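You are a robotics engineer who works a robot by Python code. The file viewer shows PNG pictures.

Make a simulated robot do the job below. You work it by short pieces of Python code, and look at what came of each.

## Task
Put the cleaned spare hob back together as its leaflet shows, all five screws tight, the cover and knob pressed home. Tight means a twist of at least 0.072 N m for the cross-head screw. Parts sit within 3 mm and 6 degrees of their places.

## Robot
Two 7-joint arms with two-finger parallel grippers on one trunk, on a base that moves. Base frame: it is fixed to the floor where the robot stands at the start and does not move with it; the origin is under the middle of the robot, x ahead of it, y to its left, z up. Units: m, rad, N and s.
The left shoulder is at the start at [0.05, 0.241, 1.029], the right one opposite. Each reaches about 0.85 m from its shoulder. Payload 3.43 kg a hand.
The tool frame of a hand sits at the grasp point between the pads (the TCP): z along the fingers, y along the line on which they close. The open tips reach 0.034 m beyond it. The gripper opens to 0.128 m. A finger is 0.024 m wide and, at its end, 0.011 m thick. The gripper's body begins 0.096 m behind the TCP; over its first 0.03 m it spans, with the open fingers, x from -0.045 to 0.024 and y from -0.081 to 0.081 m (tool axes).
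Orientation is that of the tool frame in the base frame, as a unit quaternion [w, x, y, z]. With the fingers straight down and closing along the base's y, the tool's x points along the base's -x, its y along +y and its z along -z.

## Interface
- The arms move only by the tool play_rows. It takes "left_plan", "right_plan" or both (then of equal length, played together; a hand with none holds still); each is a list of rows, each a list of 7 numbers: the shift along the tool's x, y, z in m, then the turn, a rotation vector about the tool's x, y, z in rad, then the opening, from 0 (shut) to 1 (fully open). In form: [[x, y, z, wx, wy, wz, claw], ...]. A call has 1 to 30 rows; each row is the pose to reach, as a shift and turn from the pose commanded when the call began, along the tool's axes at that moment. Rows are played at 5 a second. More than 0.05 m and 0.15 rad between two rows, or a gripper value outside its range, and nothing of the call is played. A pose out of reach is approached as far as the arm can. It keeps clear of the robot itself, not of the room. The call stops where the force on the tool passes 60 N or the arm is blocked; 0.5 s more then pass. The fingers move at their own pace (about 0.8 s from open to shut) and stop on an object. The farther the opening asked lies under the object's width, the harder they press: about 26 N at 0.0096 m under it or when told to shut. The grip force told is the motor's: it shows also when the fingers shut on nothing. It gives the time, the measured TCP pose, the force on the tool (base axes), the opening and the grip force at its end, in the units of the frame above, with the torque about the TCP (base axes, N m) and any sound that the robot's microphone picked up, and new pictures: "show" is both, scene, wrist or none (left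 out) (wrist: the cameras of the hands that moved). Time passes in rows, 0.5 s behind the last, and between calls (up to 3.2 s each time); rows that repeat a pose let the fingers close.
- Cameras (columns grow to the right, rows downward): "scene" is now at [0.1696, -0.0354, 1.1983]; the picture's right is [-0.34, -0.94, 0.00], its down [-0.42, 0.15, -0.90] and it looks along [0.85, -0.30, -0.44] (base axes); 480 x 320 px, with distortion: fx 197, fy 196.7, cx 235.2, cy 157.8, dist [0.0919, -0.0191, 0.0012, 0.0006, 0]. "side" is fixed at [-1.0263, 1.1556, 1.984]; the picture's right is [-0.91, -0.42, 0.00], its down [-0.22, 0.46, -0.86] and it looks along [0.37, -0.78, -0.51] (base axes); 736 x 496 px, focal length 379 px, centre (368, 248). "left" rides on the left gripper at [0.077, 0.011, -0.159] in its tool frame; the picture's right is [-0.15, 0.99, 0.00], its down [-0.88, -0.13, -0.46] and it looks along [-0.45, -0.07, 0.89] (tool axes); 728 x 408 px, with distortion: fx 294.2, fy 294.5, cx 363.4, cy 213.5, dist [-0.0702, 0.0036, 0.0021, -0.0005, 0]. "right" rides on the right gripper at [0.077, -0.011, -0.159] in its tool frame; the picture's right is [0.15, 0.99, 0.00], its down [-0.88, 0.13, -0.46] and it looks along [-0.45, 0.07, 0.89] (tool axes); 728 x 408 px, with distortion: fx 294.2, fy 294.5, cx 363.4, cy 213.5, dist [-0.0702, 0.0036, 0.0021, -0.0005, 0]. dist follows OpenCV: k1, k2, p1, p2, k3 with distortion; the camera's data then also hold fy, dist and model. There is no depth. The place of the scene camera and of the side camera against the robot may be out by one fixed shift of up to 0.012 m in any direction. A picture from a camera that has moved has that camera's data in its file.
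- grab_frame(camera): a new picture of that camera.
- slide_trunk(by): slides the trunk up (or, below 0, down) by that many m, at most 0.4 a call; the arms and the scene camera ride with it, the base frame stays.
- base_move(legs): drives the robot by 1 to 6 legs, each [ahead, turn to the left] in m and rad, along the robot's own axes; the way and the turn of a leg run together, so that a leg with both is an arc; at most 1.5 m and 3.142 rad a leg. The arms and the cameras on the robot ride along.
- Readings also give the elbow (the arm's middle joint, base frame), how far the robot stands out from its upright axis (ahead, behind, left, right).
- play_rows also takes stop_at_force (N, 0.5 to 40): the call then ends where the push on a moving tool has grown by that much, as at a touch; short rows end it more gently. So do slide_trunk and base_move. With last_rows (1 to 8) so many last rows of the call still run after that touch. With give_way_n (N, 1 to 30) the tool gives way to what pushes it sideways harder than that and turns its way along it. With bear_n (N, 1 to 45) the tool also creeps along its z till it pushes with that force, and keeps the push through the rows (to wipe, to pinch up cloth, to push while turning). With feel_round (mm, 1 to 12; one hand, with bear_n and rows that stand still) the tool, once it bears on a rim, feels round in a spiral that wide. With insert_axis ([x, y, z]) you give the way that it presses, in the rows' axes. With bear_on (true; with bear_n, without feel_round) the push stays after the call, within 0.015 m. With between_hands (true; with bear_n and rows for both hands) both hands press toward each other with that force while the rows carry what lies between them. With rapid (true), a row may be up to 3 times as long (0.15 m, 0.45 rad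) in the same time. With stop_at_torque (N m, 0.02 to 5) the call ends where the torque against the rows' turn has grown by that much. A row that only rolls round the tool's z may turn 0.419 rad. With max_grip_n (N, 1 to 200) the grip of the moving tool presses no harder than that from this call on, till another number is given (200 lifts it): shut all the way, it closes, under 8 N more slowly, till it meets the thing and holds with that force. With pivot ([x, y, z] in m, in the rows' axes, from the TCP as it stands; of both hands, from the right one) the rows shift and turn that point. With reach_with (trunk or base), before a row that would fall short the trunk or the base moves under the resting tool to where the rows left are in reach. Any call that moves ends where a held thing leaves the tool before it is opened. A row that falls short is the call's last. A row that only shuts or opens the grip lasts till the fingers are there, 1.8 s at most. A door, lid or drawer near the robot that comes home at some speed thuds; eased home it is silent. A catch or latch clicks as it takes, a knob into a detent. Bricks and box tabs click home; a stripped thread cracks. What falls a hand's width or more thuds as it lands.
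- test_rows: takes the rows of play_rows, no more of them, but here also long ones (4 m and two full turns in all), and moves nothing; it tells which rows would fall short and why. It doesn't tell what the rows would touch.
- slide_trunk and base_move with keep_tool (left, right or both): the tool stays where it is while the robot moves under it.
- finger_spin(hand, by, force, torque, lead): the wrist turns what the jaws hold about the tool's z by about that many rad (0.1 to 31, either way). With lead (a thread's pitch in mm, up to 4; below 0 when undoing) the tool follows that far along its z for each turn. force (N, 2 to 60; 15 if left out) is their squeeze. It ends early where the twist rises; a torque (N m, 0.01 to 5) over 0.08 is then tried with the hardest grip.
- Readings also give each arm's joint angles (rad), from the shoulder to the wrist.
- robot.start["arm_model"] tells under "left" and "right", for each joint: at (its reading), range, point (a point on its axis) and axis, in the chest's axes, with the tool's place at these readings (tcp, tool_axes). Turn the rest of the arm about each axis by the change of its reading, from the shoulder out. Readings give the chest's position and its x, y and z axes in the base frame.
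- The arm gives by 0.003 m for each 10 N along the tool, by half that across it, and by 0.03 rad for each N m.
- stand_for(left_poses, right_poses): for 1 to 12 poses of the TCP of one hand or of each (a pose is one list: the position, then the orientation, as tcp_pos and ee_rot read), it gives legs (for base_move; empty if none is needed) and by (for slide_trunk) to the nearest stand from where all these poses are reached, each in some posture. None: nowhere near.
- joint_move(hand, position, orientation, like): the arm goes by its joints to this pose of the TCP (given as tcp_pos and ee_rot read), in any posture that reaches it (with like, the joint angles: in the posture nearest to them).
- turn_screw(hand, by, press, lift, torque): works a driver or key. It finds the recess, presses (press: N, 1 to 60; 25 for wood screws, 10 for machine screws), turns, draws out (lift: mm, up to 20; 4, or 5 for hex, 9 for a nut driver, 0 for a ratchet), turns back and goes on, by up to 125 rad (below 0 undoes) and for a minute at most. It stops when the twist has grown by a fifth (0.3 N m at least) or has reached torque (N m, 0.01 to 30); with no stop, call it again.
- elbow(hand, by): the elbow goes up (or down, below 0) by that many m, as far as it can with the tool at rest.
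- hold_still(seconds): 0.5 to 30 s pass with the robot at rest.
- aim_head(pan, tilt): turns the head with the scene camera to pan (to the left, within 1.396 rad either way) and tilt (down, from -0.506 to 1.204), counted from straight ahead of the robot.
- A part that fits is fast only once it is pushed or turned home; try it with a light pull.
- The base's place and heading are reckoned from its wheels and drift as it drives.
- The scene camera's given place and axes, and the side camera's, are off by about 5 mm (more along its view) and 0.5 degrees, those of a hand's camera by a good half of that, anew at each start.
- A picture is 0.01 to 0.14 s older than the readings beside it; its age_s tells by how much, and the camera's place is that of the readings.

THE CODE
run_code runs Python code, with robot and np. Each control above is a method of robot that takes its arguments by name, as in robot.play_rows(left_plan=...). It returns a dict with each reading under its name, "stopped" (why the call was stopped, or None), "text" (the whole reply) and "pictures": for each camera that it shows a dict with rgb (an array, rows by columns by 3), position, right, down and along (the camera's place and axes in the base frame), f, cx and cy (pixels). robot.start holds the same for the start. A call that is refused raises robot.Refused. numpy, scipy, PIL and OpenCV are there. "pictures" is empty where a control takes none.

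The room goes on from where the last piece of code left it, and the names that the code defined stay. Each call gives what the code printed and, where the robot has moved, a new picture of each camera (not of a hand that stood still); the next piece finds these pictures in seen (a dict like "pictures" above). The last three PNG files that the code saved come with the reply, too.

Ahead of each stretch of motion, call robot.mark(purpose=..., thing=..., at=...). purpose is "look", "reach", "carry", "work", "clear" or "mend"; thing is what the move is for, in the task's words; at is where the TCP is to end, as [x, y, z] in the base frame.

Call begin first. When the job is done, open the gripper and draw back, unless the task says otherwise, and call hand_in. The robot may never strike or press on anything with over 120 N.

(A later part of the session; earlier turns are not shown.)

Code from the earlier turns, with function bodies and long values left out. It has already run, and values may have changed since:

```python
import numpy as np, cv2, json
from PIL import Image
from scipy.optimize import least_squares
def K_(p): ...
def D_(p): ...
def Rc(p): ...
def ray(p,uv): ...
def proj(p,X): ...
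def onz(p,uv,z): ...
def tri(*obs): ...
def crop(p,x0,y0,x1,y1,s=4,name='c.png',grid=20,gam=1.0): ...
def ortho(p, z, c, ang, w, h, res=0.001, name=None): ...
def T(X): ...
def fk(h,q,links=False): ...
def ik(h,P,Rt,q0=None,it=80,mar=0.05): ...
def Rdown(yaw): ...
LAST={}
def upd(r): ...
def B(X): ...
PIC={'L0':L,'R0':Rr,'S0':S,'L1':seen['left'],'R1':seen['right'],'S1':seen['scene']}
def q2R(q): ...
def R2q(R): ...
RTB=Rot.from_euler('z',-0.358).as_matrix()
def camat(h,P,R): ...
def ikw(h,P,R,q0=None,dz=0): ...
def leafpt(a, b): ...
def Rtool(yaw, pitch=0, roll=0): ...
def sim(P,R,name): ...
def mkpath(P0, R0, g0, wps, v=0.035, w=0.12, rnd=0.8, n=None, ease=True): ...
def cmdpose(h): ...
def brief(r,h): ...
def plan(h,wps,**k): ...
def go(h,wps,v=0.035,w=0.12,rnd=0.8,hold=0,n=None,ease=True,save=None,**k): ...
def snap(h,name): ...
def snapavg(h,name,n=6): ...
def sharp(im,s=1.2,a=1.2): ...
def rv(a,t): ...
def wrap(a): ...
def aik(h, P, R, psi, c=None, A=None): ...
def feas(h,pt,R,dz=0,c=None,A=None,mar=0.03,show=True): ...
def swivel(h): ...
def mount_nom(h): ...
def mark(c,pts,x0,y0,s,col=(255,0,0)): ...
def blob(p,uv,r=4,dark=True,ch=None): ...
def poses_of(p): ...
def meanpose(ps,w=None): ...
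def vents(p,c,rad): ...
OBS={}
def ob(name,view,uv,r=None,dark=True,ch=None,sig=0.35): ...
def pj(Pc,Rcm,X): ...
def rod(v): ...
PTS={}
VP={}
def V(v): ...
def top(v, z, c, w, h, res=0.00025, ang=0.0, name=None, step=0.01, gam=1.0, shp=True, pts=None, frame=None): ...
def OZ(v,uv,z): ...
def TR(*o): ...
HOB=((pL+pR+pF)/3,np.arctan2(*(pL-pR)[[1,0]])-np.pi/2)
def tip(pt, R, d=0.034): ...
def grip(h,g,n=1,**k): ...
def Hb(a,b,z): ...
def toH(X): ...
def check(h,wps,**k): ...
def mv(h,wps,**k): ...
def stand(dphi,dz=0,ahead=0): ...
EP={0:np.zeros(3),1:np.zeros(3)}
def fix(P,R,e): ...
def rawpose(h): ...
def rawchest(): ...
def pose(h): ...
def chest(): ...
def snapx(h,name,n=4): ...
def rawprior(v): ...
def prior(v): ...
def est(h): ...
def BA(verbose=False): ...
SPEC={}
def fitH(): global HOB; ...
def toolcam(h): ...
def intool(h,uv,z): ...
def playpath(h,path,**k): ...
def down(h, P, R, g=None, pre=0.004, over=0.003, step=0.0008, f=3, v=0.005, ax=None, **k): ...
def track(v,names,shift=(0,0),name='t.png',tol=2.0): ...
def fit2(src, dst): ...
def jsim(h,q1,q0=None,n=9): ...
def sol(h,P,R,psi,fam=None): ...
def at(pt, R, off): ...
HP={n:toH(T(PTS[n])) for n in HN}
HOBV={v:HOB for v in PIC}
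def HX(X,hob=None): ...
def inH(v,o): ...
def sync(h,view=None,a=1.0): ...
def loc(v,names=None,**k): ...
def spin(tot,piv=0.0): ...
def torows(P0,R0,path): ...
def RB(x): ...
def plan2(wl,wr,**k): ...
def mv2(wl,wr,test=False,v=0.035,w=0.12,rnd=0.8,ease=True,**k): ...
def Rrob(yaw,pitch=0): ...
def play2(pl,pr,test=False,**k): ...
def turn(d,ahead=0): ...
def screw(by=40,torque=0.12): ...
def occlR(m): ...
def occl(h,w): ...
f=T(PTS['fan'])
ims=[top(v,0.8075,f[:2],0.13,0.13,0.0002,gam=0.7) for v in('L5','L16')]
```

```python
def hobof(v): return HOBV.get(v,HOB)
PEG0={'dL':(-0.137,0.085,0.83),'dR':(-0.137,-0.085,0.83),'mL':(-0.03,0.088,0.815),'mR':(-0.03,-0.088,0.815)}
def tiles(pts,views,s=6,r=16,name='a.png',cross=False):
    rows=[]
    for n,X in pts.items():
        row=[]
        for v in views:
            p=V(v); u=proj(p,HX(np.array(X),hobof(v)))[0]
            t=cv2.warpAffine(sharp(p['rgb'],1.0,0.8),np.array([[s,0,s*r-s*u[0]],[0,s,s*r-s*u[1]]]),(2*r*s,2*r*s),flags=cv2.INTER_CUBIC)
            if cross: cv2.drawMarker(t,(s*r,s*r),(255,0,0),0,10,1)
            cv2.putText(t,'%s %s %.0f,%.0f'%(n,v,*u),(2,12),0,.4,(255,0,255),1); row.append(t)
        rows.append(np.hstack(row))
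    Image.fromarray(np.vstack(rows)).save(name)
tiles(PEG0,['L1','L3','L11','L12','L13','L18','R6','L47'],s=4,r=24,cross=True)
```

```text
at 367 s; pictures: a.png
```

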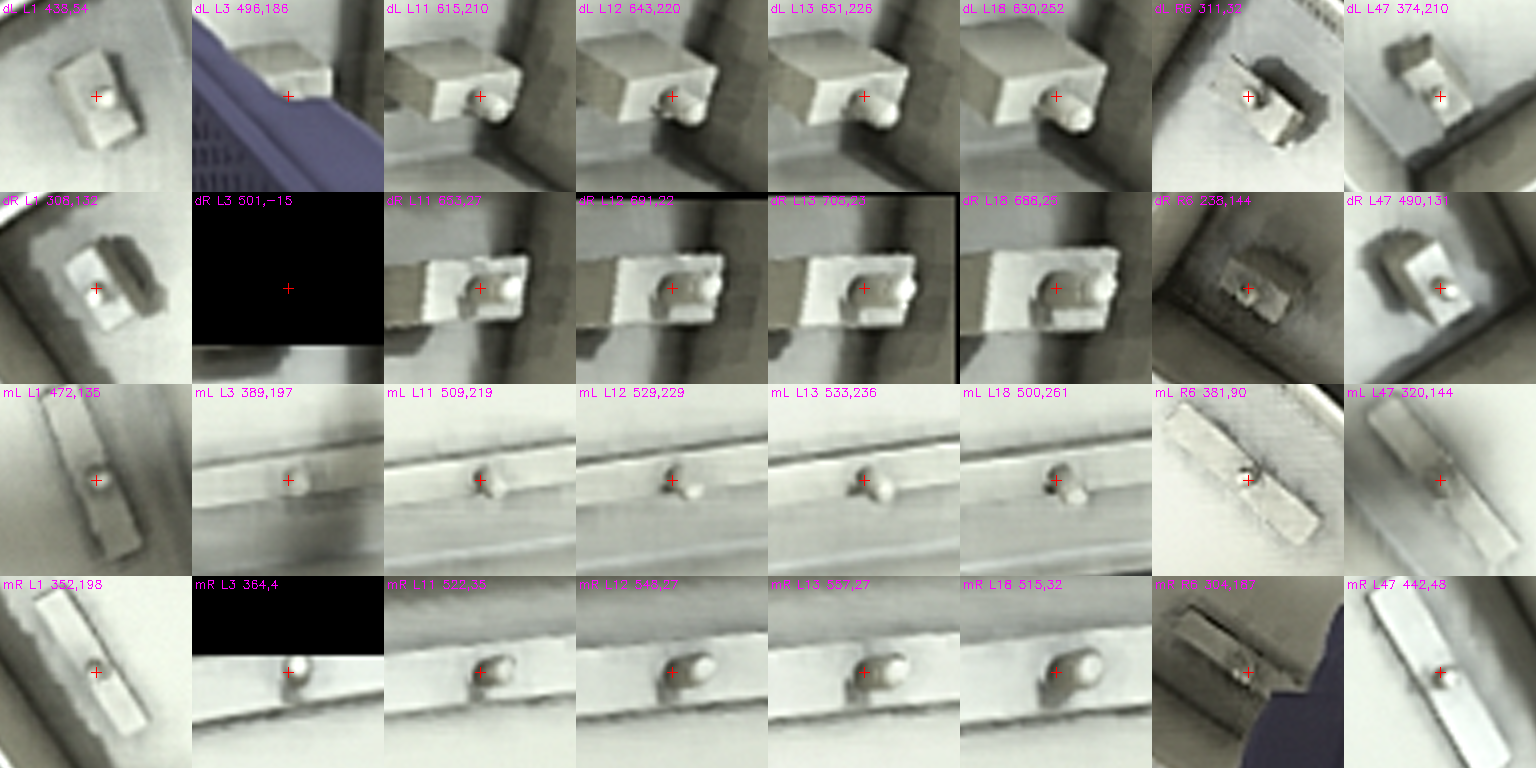

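```python
def triH(obs,x0):
    f=lambda X:np.concatenate([proj(V(v),HX(X,hobof(v)))[0]-uv for v,uv in obs])
    s=least_squares(f,np.array(x0,float),x_scale=1e-3,loss='soft_l1'); return s.x,f(s.x).reshape(-1,2).round(1)
def t2u(X,v,t,s=4,r=24): return proj(V(v),HX(np.array(X),hobof(v)))[0]+(np.array(t)-s*r)/s
tt={'dL':dict(L1=(105,97),L11=(113,108),L12=(114,110),L13=(115,114),L18=(117,117),R6=(95,95),L47=(96,103)),
'dR':dict(L11=(128,96),L12=(134,95),L13=(137,96),L18=(145,95),L47=(102,98),R6=(88,100)),
'mL':dict(L1=(98,94),L11=(112,104),L12=(118,108),L13=(115,107),L18=(115,111),R6=(93,94)),
'mR':dict(L1=(97,99),L3=(108,89),L11=(119,93),L12=(127,91),L13=(129,91),L18=(130,89),L47=(100,99))}
for n in tt:
    X,e=triH([(v,t2u(PEG0[n],v,t)) for v,t in tt[n].items()],PEG0[n]); print(n,(X*1000).round(1),e.tolist())
print(np.linalg.norm(PTS['dispH1']-PTS['dispH2']),np.linalg.norm(PTS['mbH1']-PTS['mbH2']))
ims=[np.hstack([top(v,z,(-0.137,b),0.04,0.04,0.000125,frame=hobof(v)) for v in ('L1','L13','L18','R6','L47')]) for z,b in ((0.830,0.085),(0.830,-0.085))]
Image.fromarray(np.vstack(ims)).save('a.png')
ims=[np.hstack([top(v,z,(-0.03,b),0.04,0.07,0.000125,frame=hobof(v)) for v in ('L1','L13','L18','R6','L47')]) for z,b in ((0.814,0.088),(0.814,-0.088))]
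Image.fromarray(np.vstack(ims)).save('b.png')
```

```text
dL [-136.1   85.3  836.8] [[-0.2, 0.2], [-0.3, 0.3], [0.3, 0.3], [0.2, -0.4], [-0.1, -0.2], [0.0, -0.1], [-0.4, 0.3]]
dR [-136.3  -84.7  838.7] [[-0.0, -0.2], [0.2, 0.1], [0.1, 0.1], [-0.6, 0.2], [0.9, 0.8], [0.1, 0.7]]
mL [-31.9  87.9 820.8] [[0.4, 0.2], [0.2, 0.2], [-0.7, -0.4], [0.3, 0.1], [0.2, -0.1], [-0.2, -0.1]]
mR [-31.9 -88.  821.7] [[-1.1, 0.2], [-0.6, -0.2], [0.5, -0.1], [-0.1, 0.1], [-0.1, 0.2], [-0.3, 0.5], [1.4, 0.5]]
0.1698682494344387 0.17620134913242264
at 367 s; pictures: a.png, b.png
```

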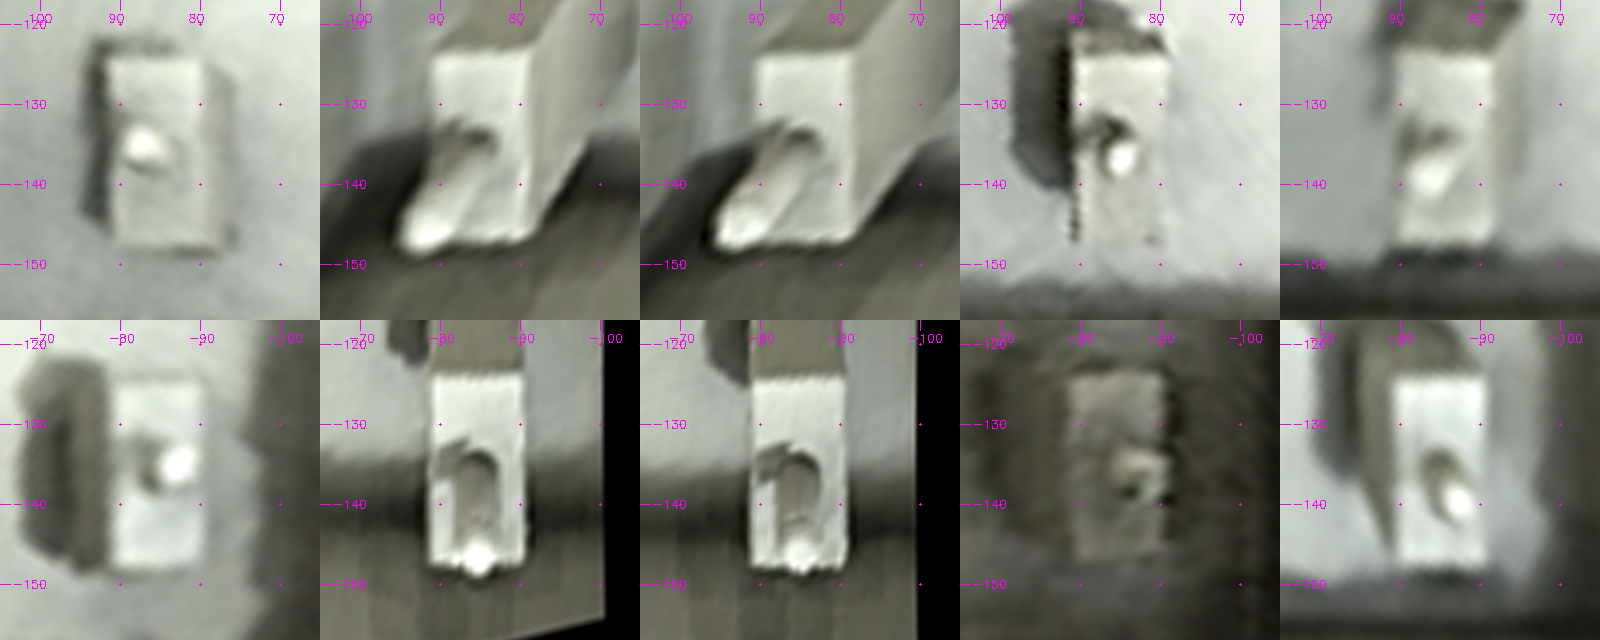

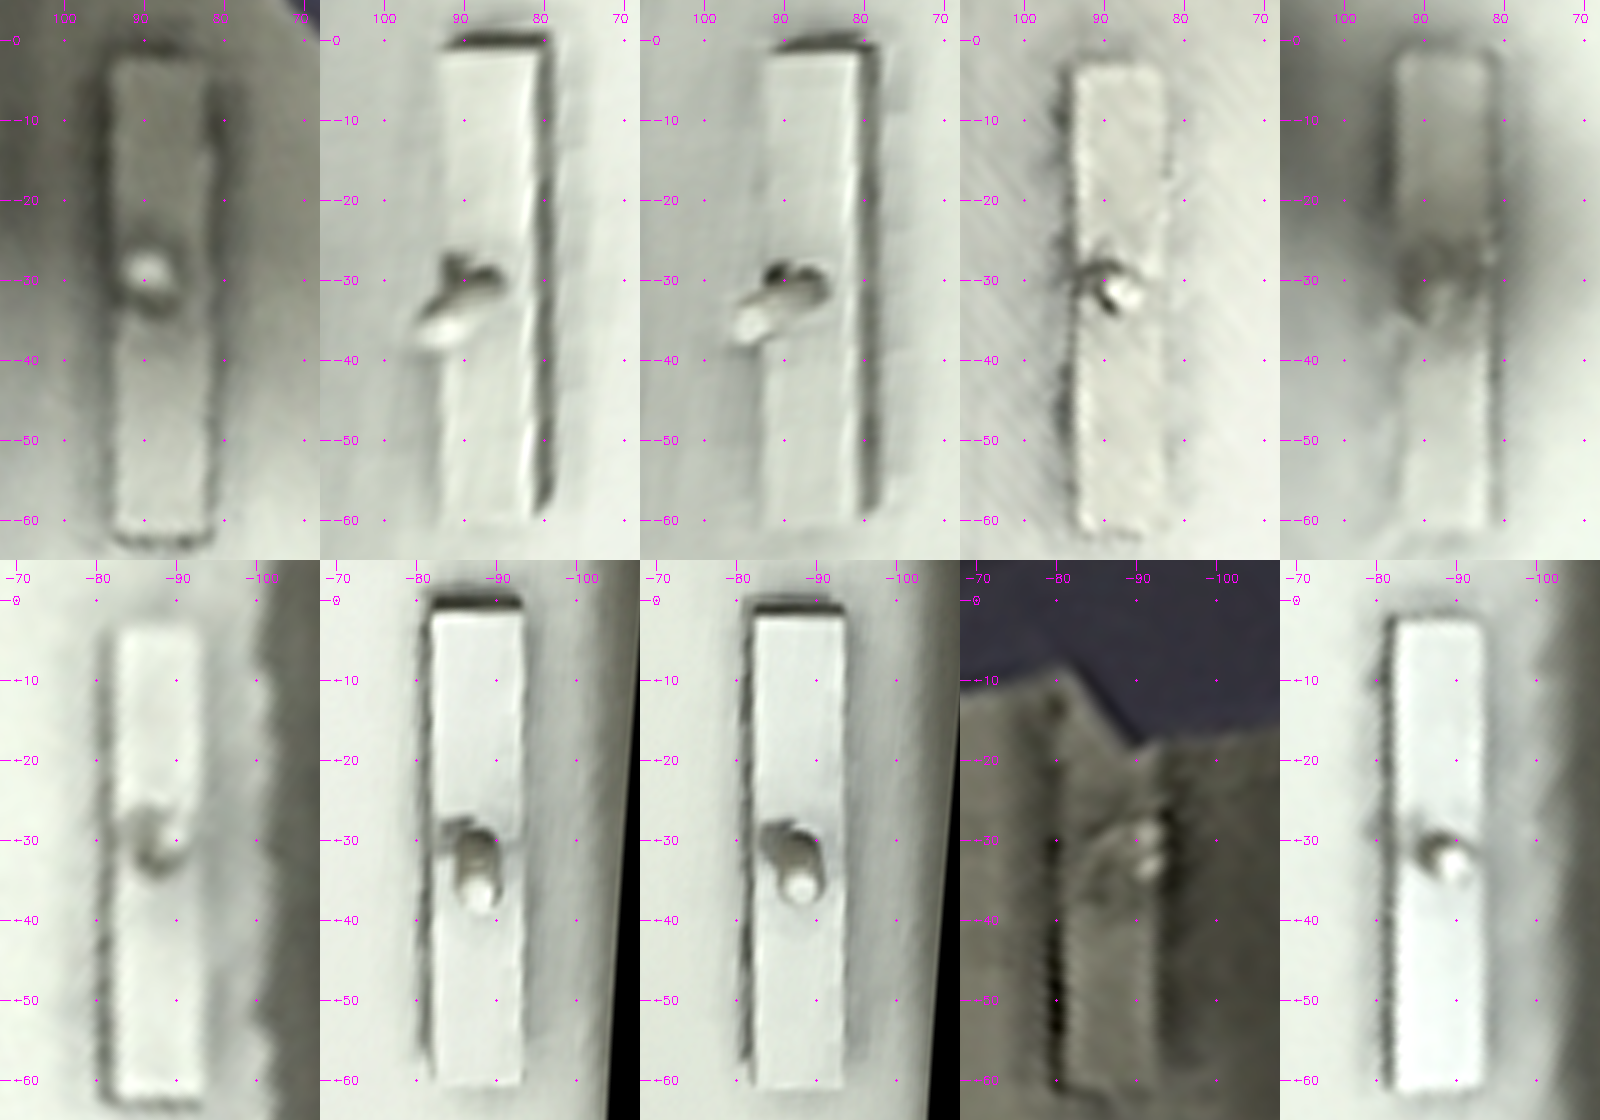

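```python
HP['dL']=np.array([-0.136,0.085,0.8378]);HP['dR']=np.array([-0.136,-0.085,0.8378]);HP['mL']=np.array([-0.032,0.088,0.8212]);HP['mR']=np.array([-0.032,-0.088,0.8212])
tiles({'sh':(0.078,0,0.830)},['L19','L22','L24','L29','L31'],s=6,r=26,cross=False,name='a.png')
tiles({'sh':(0.078,0,0.830)},['L36','R6','R7','R9','L47'],s=6,r=26,cross=False,name='b.png')
ims=[top(v,0.811,(0.941,0.0864),0.09,0.09,0.00025) for v in ('L4','L5','L15','L16')]
Image.fromarray(np.hstack(ims)).save('c.png')
```

```text
at 367 s; pictures: a.png, b.png, c.png
```

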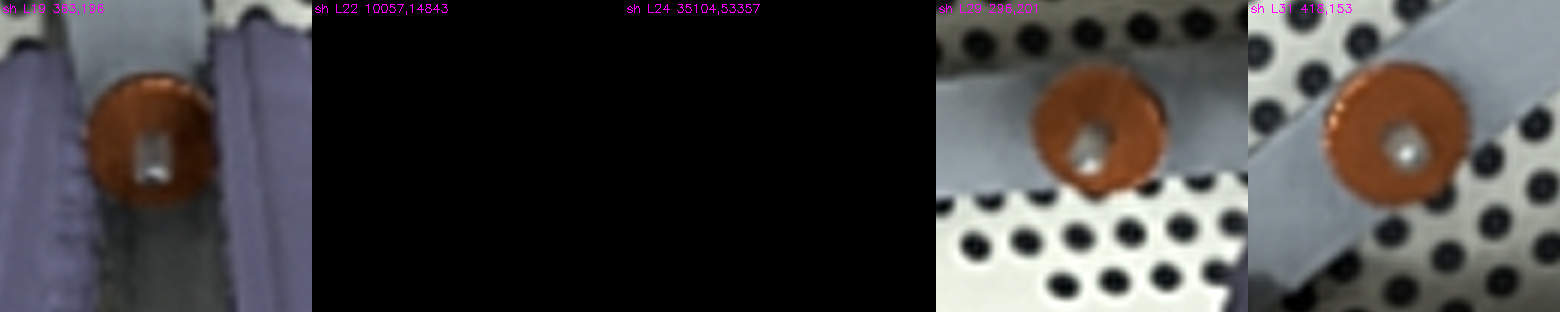

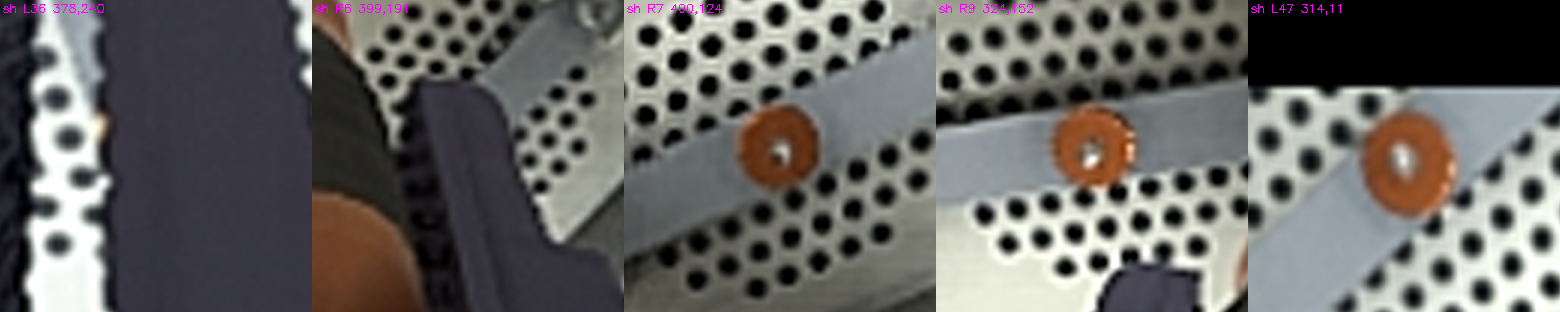

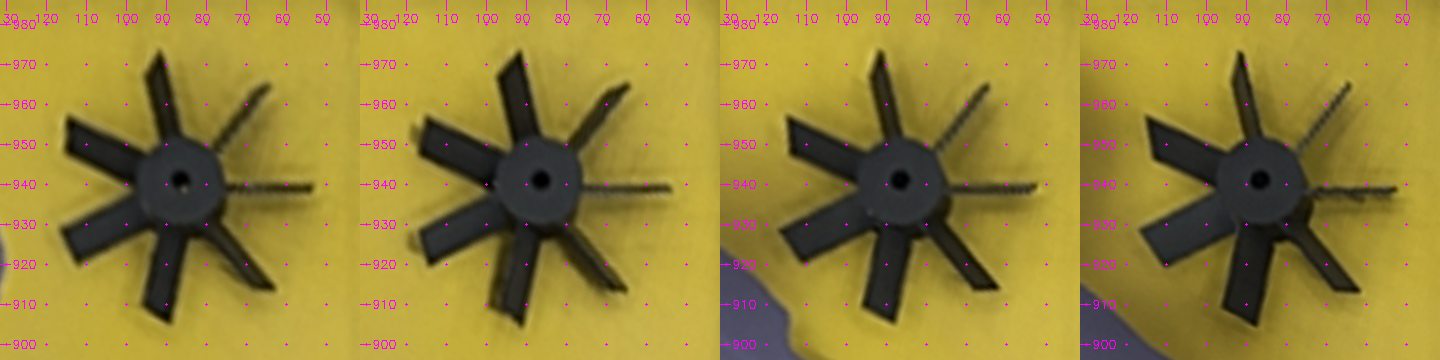

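```python
Image.fromarray(np.hstack([top(v,0.803,(0.95,0.0864),0.16,0.16,0.00033) for v in ('L4','L16','L47')])).save('a.png')
sync('left','L47')
Rf=Rtool(1.57)
w=[(tip((0.86,0.0,0.93),Rtool(1.85)),Rtool(1.85),0.62),(tip((0.941,0.0864,0.865),Rf),Rf,0.62),(tip((0.941,0.0864,0.835),Rf),Rf,0.62)]
print(check('left',w), check('left',w+[(tip((0.941,0.0864,0.804),Rf),Rf,0.62)]))
print(feas('left',T(tip((0.941,0.0864,0.804),Rf)),Rf), swivel('left'))
print(LAST['text'])
```

```text
True True
...aaaaaaaaaaaaaa..|.aaaaaaaaaaa...b.. 81.82668354050288
Traceback (most recent call last):
  File "code95", line 7, in <module>
    print(LAST['text'])
          ~~~~^^^^^^^^
KeyError: 'text'
at 367 s; pictures: scene, side, a.png
```

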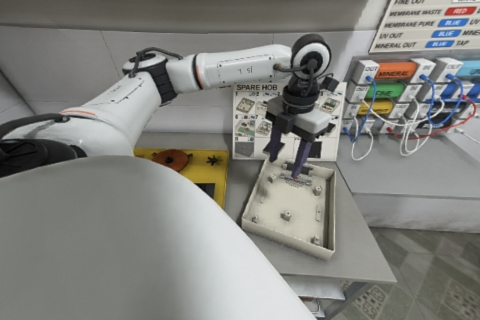

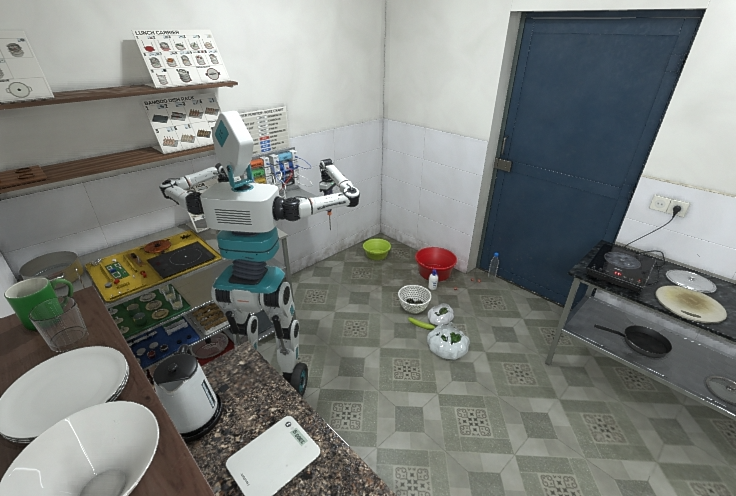

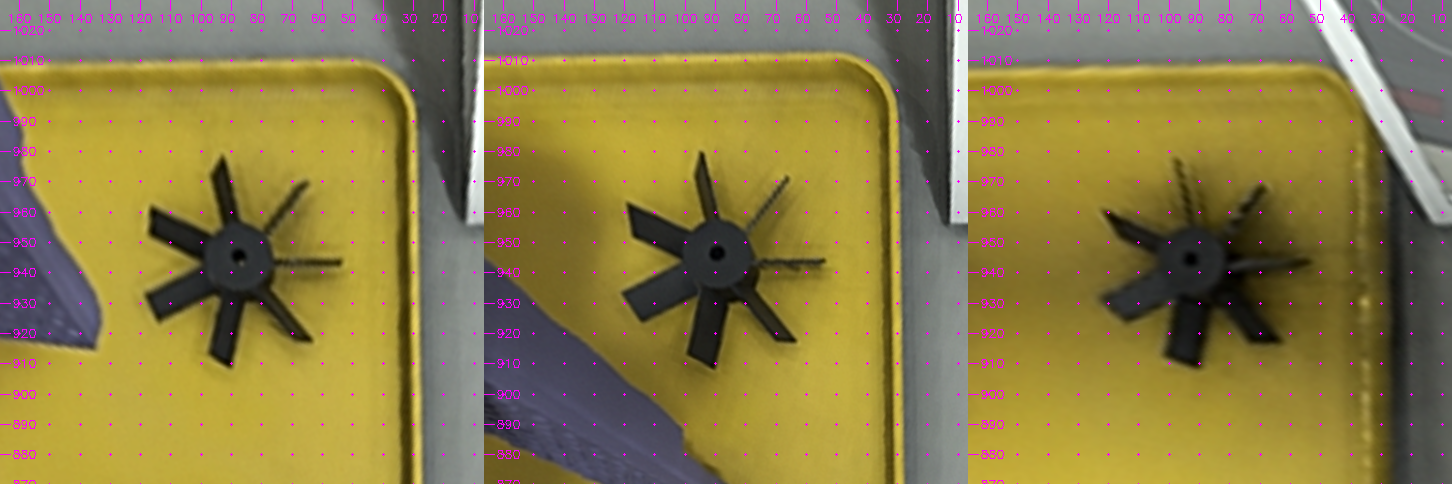

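```python
robot.mark(purpose='reach',thing='fan',at=tip((0.941,0.0864,0.8047),Rf).tolist())
w=[(tip((0.87,0.01,0.925),Rtool(1.85)),Rtool(1.85),0.6),(tip((0.941,0.0864,0.868),Rf),Rf,0.6),(tip((0.941,0.0864,0.828),Rf),Rf,0.6)]
r=mv('left',w); snapx('left','L48')
track('L48',['fan','tabF','tabR','tabL']); 
print(T(prior('L48')[0]+prior('L48')[1][:,2]*0.034))
```

```text
left T [0.9402 0.0849 0.8639] z [ 0.002 -0.004 -1.   ] xang 1.567 F [-0.3389  0.6206 -0.6   ] M [-0.01, -0.04, -0.04] w 0.0762 gf 0.0 q [1.1, 1.36, -1.384, 1.196, -1.559, 1.276, -0.862]
  stopped: None | left joints allow a turn about the tool's z of: [2.094, -3.84]
  err mm [-0.8 -1.5  1.9] rot [-0.0039 -0.0021 -0.0027]
L48 {'fan': (-0.1, 0.2), 'tabF': (0.9, -1.8), 'tabR': (-1.7, -0.3), 'tabL': (-0.1, -2.5)}
[0.9412 0.0856 0.8301]
at 370 s; pictures: scene, left, side, t.png
```

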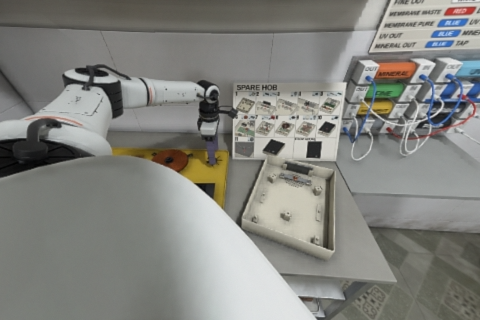

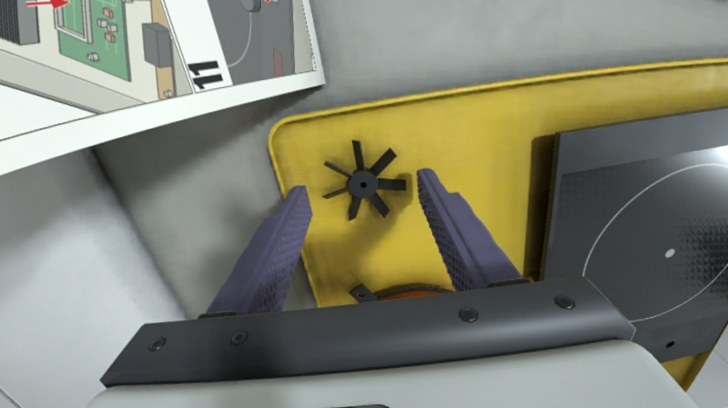

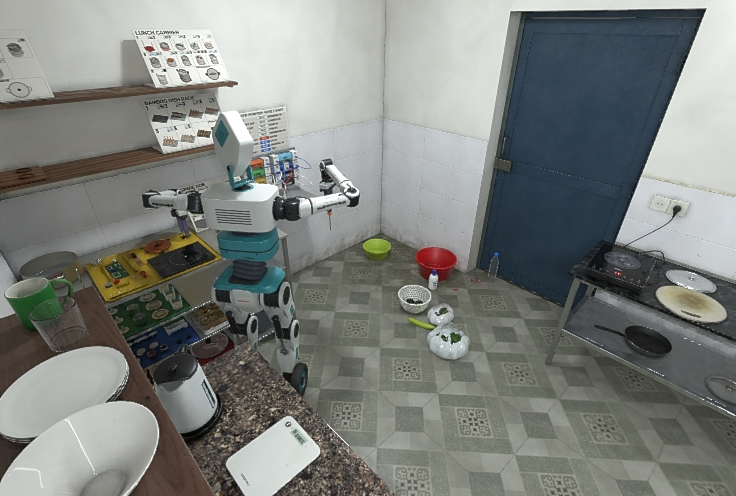

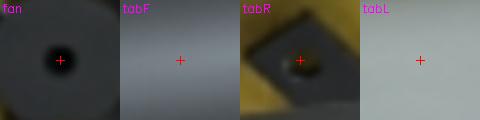

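```python
for n in ('tabF','tabR','tabL'): OBS[n].pop('L48',None)
sync('left','L48',0.6)
Pf=tip((0.941,0.088,0.8049),Rf)
r=mv('left',[(Pf,Rf,0.6)],v=0.005,stop_at_force=4)
print(T(est('left')[0]))
if not r['stopped']:
    r=grip('left',0.0,n=2,max_grip_n=8); snapx('left','L49')
    crop(PIC['L49'],290,140,440,250,s=8,name='a.png')
```

```text
left T [0.9398 0.0881 0.8375] z [ 0.001 -0.003 -1.   ] xang 1.567 F [0.4568 0.4912 2.6   ] M [0.05, 0.04, -0.05] w 0.0761 gf 0.1 q [1.1, 1.328, -1.466, 1.148, -1.525, 1.203, -0.881]
  stopped: None | left joints allow a turn about the tool's z of: [2.094, -3.84]
  err mm [-1.2  0.1 -1.4] rot [-0.0028 -0.0005 -0.0027]
[0.9398 0.0879 0.8384]
left T [0.9397 0.0879 0.8375] z [-0.002  0.001 -1.   ] xang 1.567 F [ 0.6435 -0.2931  2.4   ] M [0.01, 0.02, 0.0] w 0.0656 gf 7.8 q [1.1, 1.328, -1.464, 1.148, -1.525, 1.204, -0.881]
  stopped: None | left joints allow a turn about the tool's z of: [2.094, -3.84]
at 373 s; pictures: scene, left, side, a.png
```

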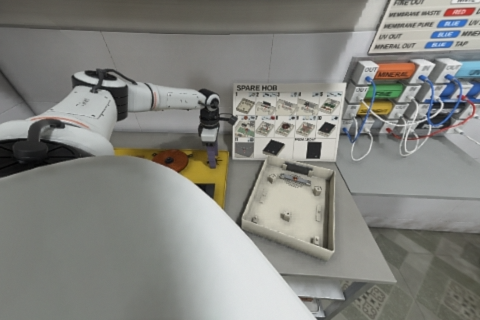

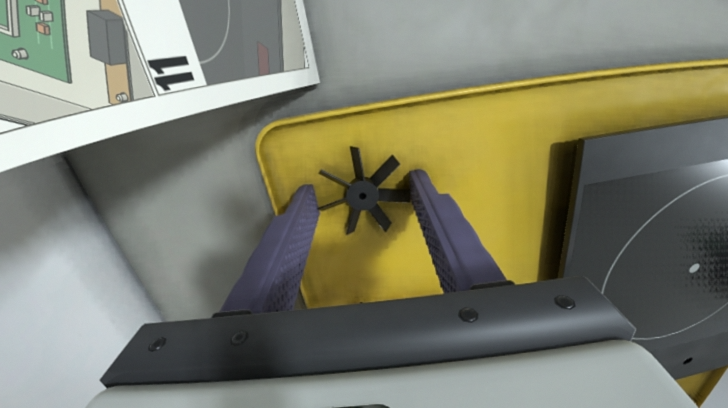

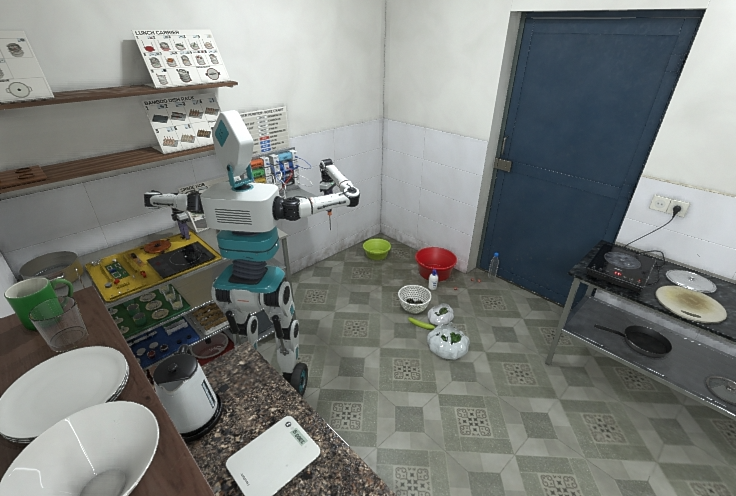

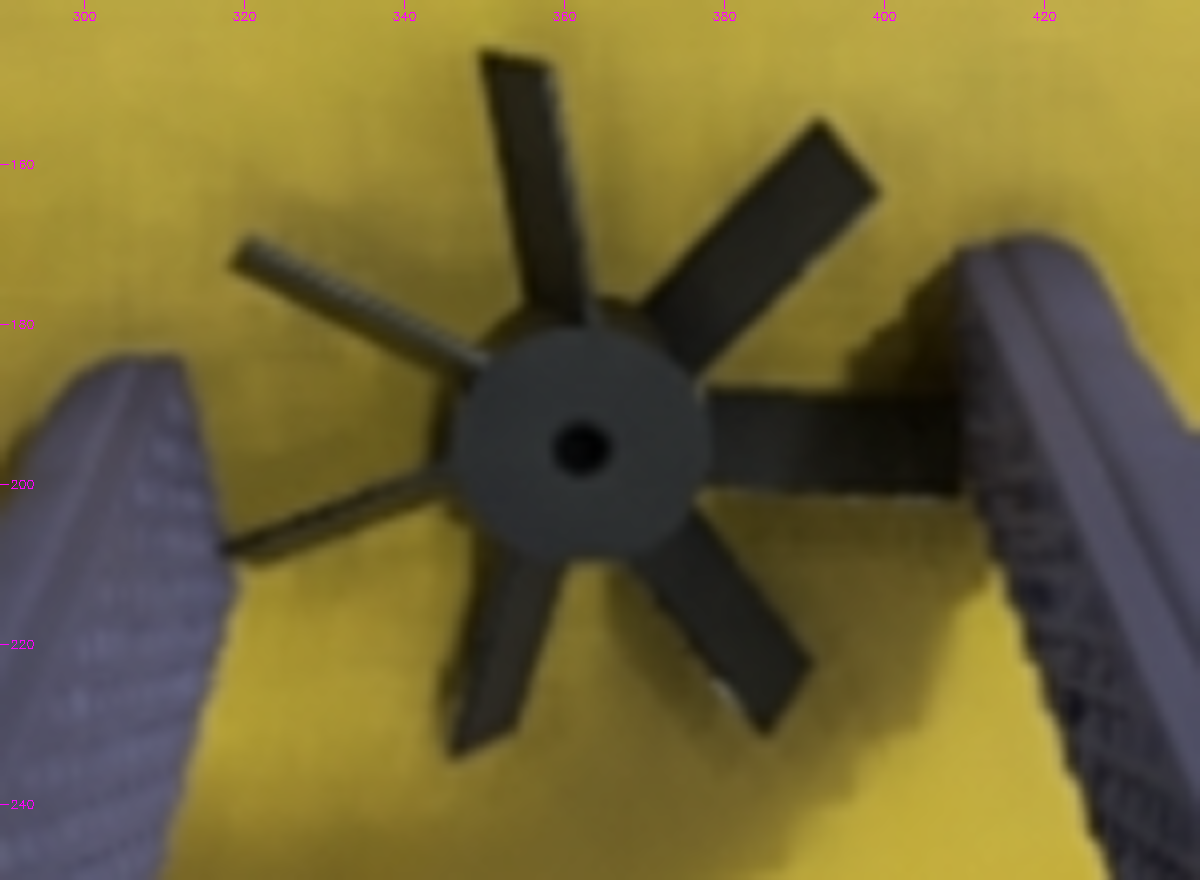

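```python
u49=blob(PIC['L49'],(362.2,195.6),4.5); print(u49, intool('left',u49,0.0272))
fanT=intool('left',u49,0.0272)
Rfh=Rtool(HOB[1]+np.pi-0.58)
Pend=at(Hb(0.078,0,0.834),Rfh,fanT)
robot.mark(purpose='carry',thing='fan',at=Pend.tolist())
P0,R0=cmdpose('left')
w=[(P0+[0,0,0.04],Rf,0),(tip((0.925,0.04,0.90),Rtool(1.7)),Rtool(1.7),0),(at(Hb(0.07,0.02,0.91),Rtool(2.15),fanT),Rtool(2.15),0),(at(Hb(0.078,0,0.885),Rfh,fanT),Rfh,0),(at(Hb(0.078,0,0.858),Rfh,fanT),Rfh,0)]
r=mv('left',w,v=0.028); snapx('left','L50'); loc('L50')
u50=blob(PIC['L50'],u49,4.5); print(u50)
crop(PIC['L50'],290,120,440,250,s=7,name='a.png')
```

```text
(362.29, 195.64) [ 0.001  -0.0001  0.0272]
left T [ 0.8413 -0.2241  0.8832] z [-0.001  0.004 -1.   ] xang 2.247 F [-0.2931 -0.6435  0.5   ] M [-0.01, -0.03, 0.01] w 0.0656 gf 7.1 q [1.307, 0.665, -1.412, 1.011, -1.745, 1.461, 0.33]
  stopped: None | left joints allow a turn about the tool's z of: [3.316, -2.618]
  err mm [-1.5 -0.1 -2. ] rot [ 0.0044  0.0009 -0.0001]
  dropped vent2
L50 hob moved [-0.2  0.4 -0.6] view [ 0.  -0.  -0.2] res [0.1 0.1 0.1 0.1 0. ] HOB [ 0.7691 -0.2001] -0.3156
(362.45, 197.3)
at 377 s; pictures: scene, left, side, t.png, a.png
```

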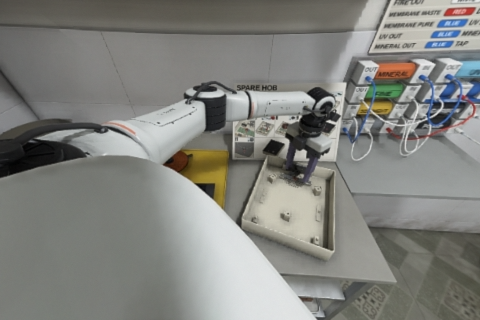

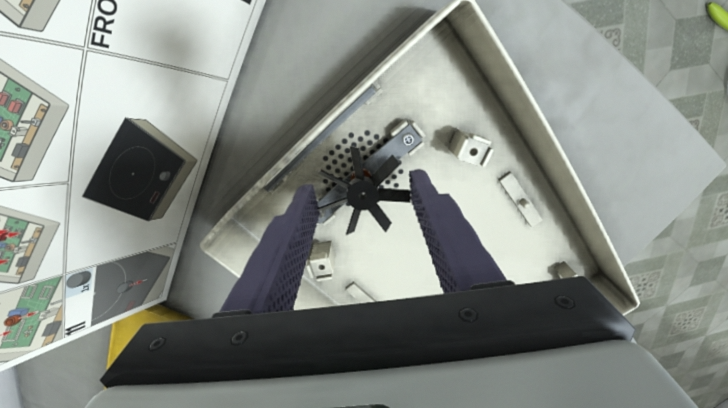

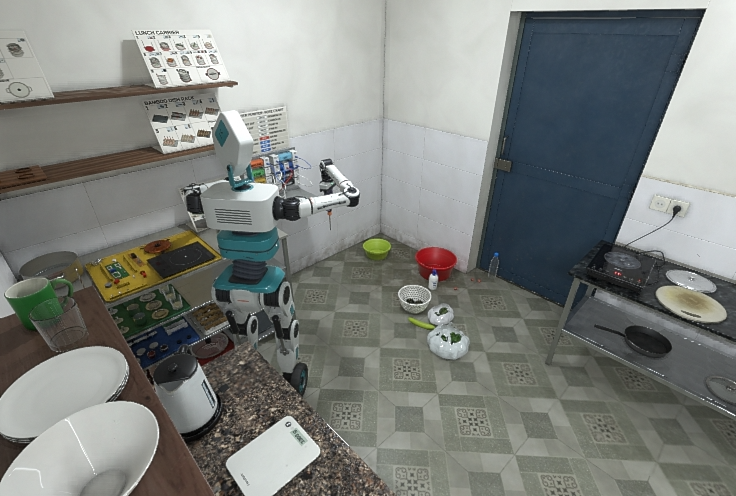

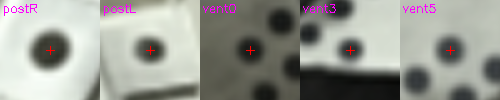

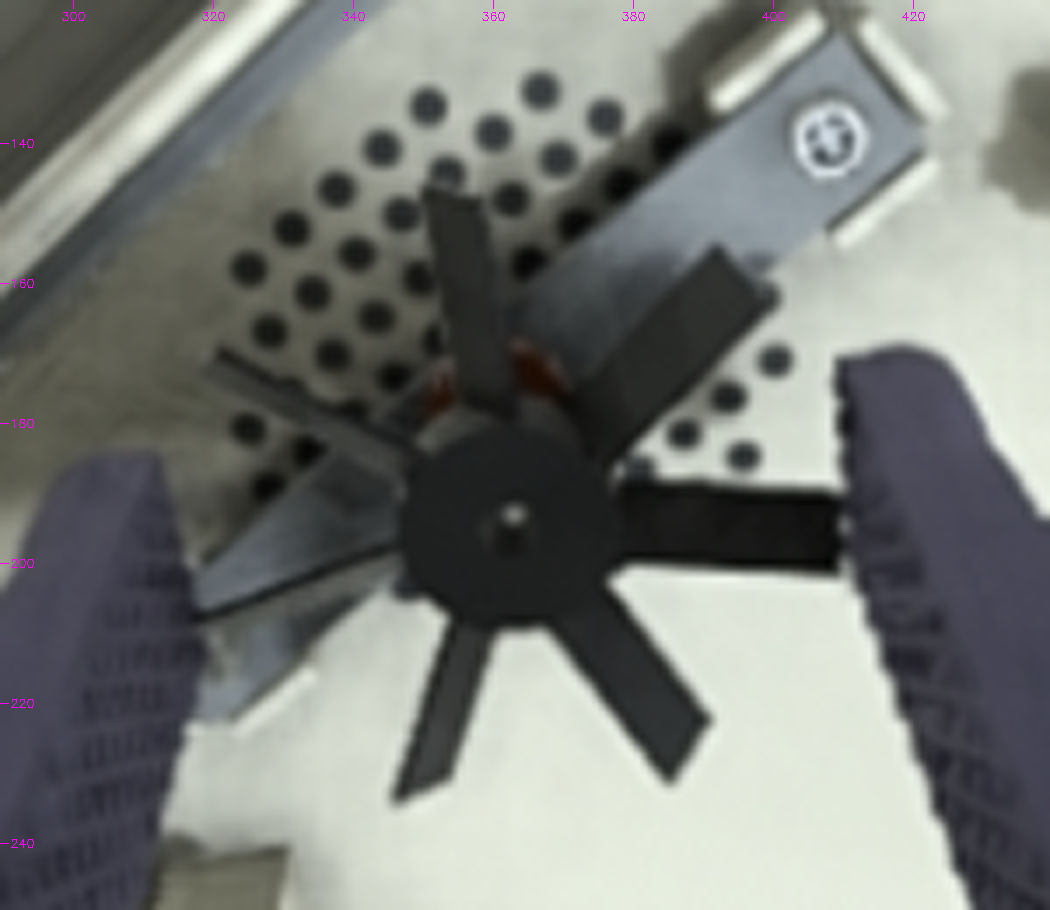

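```python
def motorc(v):
    p=V(v); u=proj(p,HX(np.array([0.078,0,0.825]),hobof(v)))[0]; x0,y0=int(u[0])-22,int(u[1])-22
    if x0<0 or y0<-10: return None
    y0=max(y0,0); im=p['rgb'][y0:y0+44,x0:x0+44].astype(float); s=im[...,0]-im[...,2]; big=cv2.resize(s,None,fx=8,fy=8,interpolation=cv2.INTER_CUBIC)
    m=(big>0.5*np.percentile(s[s>30],60)).astype(np.uint8); cs,_=cv2.findContours(m,cv2.RETR_EXTERNAL,cv2.CHAIN_APPROX_NONE); c=max(cs,key=cv2.contourArea)
    (cx,cy),ax,_=cv2.fitEllipse(c); return np.array([x0+(cx+.5)/8-.5,y0+(cy+.5)/8-.5]),np.array(ax)/8
ob_=[]
for v in ('L29','L31','R7','R8','R9','R10','R11','L47'):
    try:
        c,ax=motorc(v); ob_.append((v,c)); HOBc=HOB; HOB=hobof(v); print(v,c.round(1),ax.round(1),(toH(OZ(v,c,0.823))*1000).round(1)); HOB=HOBc
    except Exception as e: print(v,e)
print(triH(ob_,(0.078,0,0.823)))
print(inH('L50',fanT), VP['L50'][1][:,2])
tiles({'sh':(0.078,0,0.834)},['L29','L31','R7','R9','R11','L47'],s=10,r=12,cross=True,name='a.png')
```

```text
L29 [297.8 196.6] [20.9 22.5] [ 78.1   0.5 823. ]
L31 [416.4 149.6] [23.4 23.7] [ 77.7   0.5 823. ]
R7 [399.6 122.4] [13.5 14. ] [ 77.6   0.4 823. ]
R8 [361.2 165.6] [11.5 29.4] [ 72. -19. 823.]
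R9 [324.  150.1] [13.3 14. ] [ 77.9   0.5 823. ]
R10 [403.2 138.9] [13.5 14. ] [ 77.9   0.1 823. ]
R11 [284.3  93.9] [11.7 13. ] [ 78.1   0.3 823. ]
L47 cannot unpack non-iterable NoneType object
(array([0.0778, 0.0004, 0.8223]), array([[ 0.5,  0. ],
       [-0.3, -0. ],
       [-0. ,  0.1],
       [-8.7, 13.1],
       [ 0.2, -0.1],
       [-0.3, -0. ],
       [ 0.3,  0.1]]))
[ 77.3357  -0.517  856.6828] [ 0.0013  0.0044 -1.    ]
at 377 s; pictures: a.png
```

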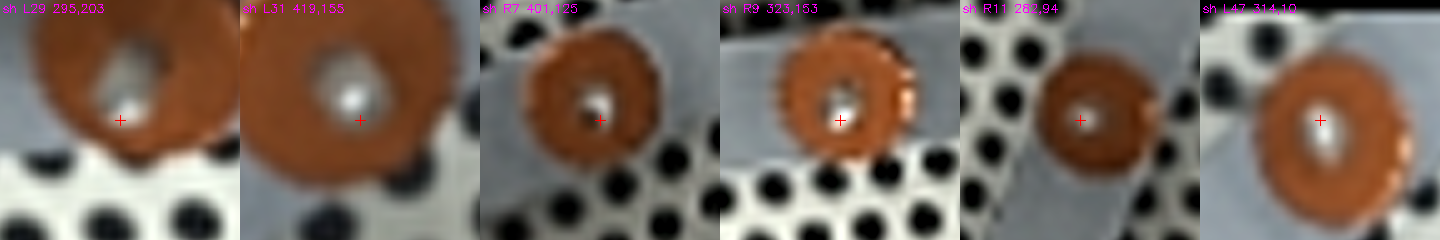

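```python
Rfh=Rtool(HOB[1]+np.pi-0.58)
sync('left','L50',0.7)
r=mv('left',[(at(Hb(0.0779,0.0003,0.8455),Rfh,fanT),Rfh,0)],v=0.004,stop_at_force=3); snapx('left','L51'); loc('L51')
print(inH('L51',fanT), RTB.T@VP['L51'][1][:,2])
crop(PIC['L51'],320,160,410,230,s=10,name='a.png')
```

```text
left T [ 0.8424 -0.2234  0.8711] z [ 0.001  0.002 -1.   ] xang 2.247 F [ 0.0236  0.2224 -0.2   ] M [-0.02, 0.02, -0.01] w 0.0656 gf 7.3 q [1.288, 0.656, -1.414, 0.99, -1.749, 1.436, 0.318]
  stopped: None | left joints allow a turn about the tool's z of: [3.316, -2.618]
  err mm [-0.1 -0.2 -1.6] rot [ 0.0019 -0.0005  0.0005]
  dropped vent2
  dropped vent3
L51 hob moved [-0.5 -0.6  0.5] view [ 0.  0. -0.] res [0.1 0.2 0.2 0.1] HOB [ 0.7685 -0.2007] -0.3151
[ 78.4082   0.4427 844.9603] [ 0.0001  0.0027 -1.    ]
at 379 s; pictures: scene, left, side, t.png, a.png
```

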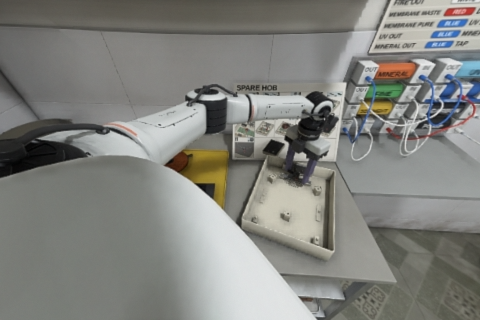

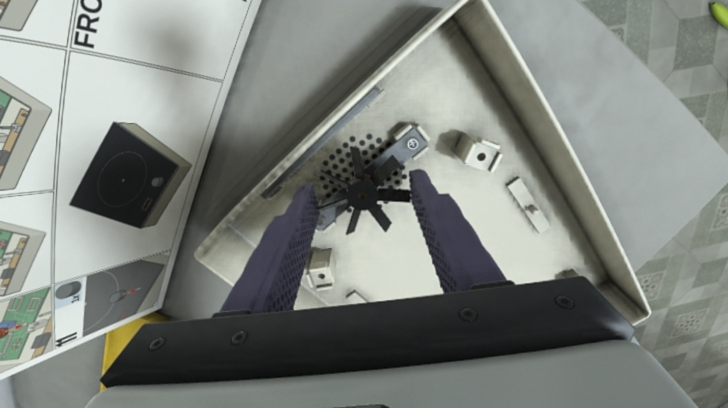

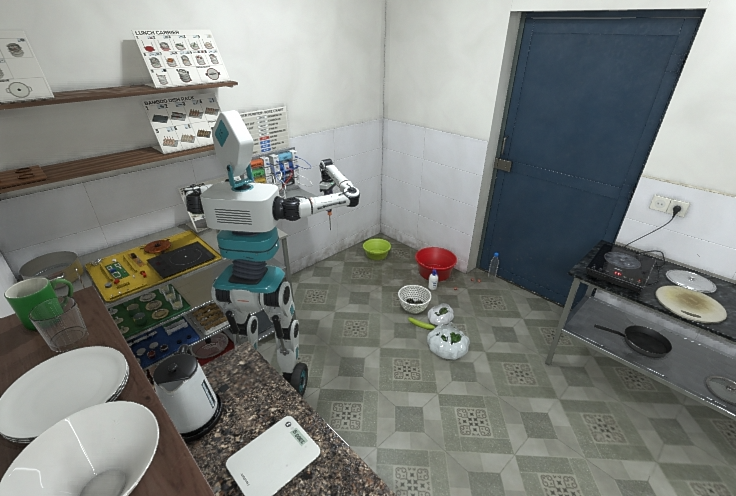

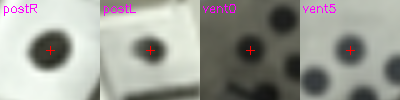

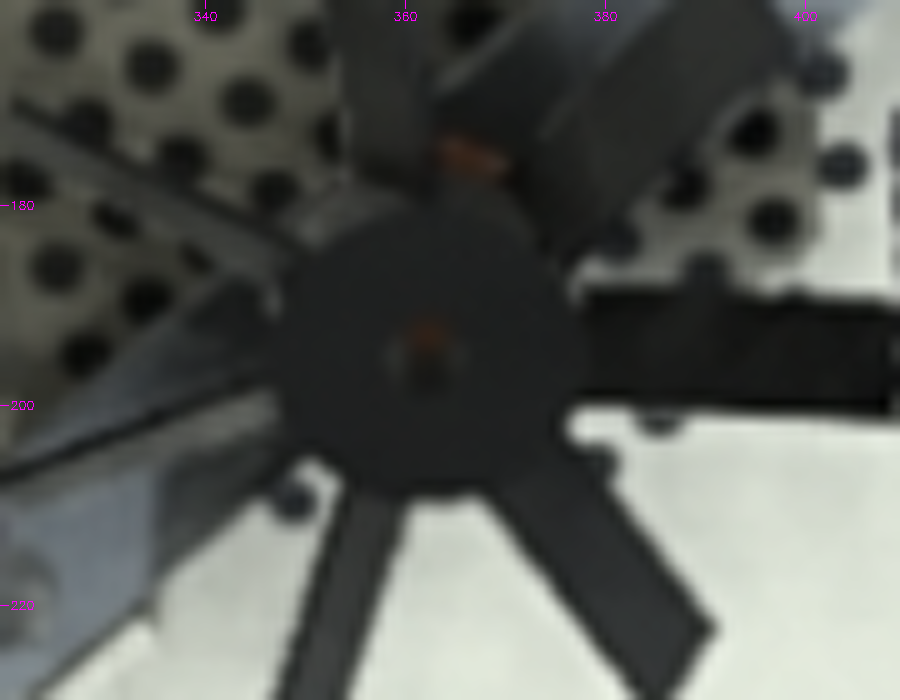

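```python
def relmove(h,view,o,tgt,R=None):
    # commanded pose that shifts tool point o from where the view shows it to table point tgt
    Pv,Rv=VP[view] if view in VP else prior(view); Pc,Rcm=cmdpose(h)
    Rn=Rcm if R is None else (R@Rv.T)@Rcm
    return Pc+Rcm@o+(B(tgt)-(Pv+Rv@o))-Rn@o,Rn
P,R=relmove('left','L51',fanT,Hb(0.078,0.0003,0.8325))
r=down('left',P,R,0,pre=0.009,over=0.003,step=0.0008,f=3,v=0.002)
snapx('left','L52'); loc('L52'); print(inH('L52',fanT))
crop(PIC['L52'],300,140,430,240,s=8,name='a.png')
```

```text
left T [ 0.8421 -0.222   0.8594] z [ 0.001  0.002 -1.   ] xang 2.247 F [-0.0115  0.316   0.7   ] M [0.01, 0.02, 0.04] w 0.0656 gf 7.3 q [1.271, 0.648, -1.417, 0.976, -1.754, 1.414, 0.312]
  stopped: stopped in row 16 (left hand): the force on the tool changed by as much as was asked; the commanded pose now lies on the row's line, as far along as the tool got | left joints allow a turn about the tool's z of: [3.316, -2.618] / heard: snap / stopped in row 16 (left hand): the force on the tool changed by as much as was asked; the commanded pose now lies on the row's line, as far along as the tool got
  dropped vent3
  dropped vent2
L52 hob moved [-0.1  0.5 -0.2] view [-0.  -0.  -0.5] res [0.2 0.2 0.5 0.1] HOB [ 0.7684 -0.2002] -0.3152
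[ 78.0299   0.4338 833.4917]
at 383 s; pictures: scene, left, side, t.png, a.png
```

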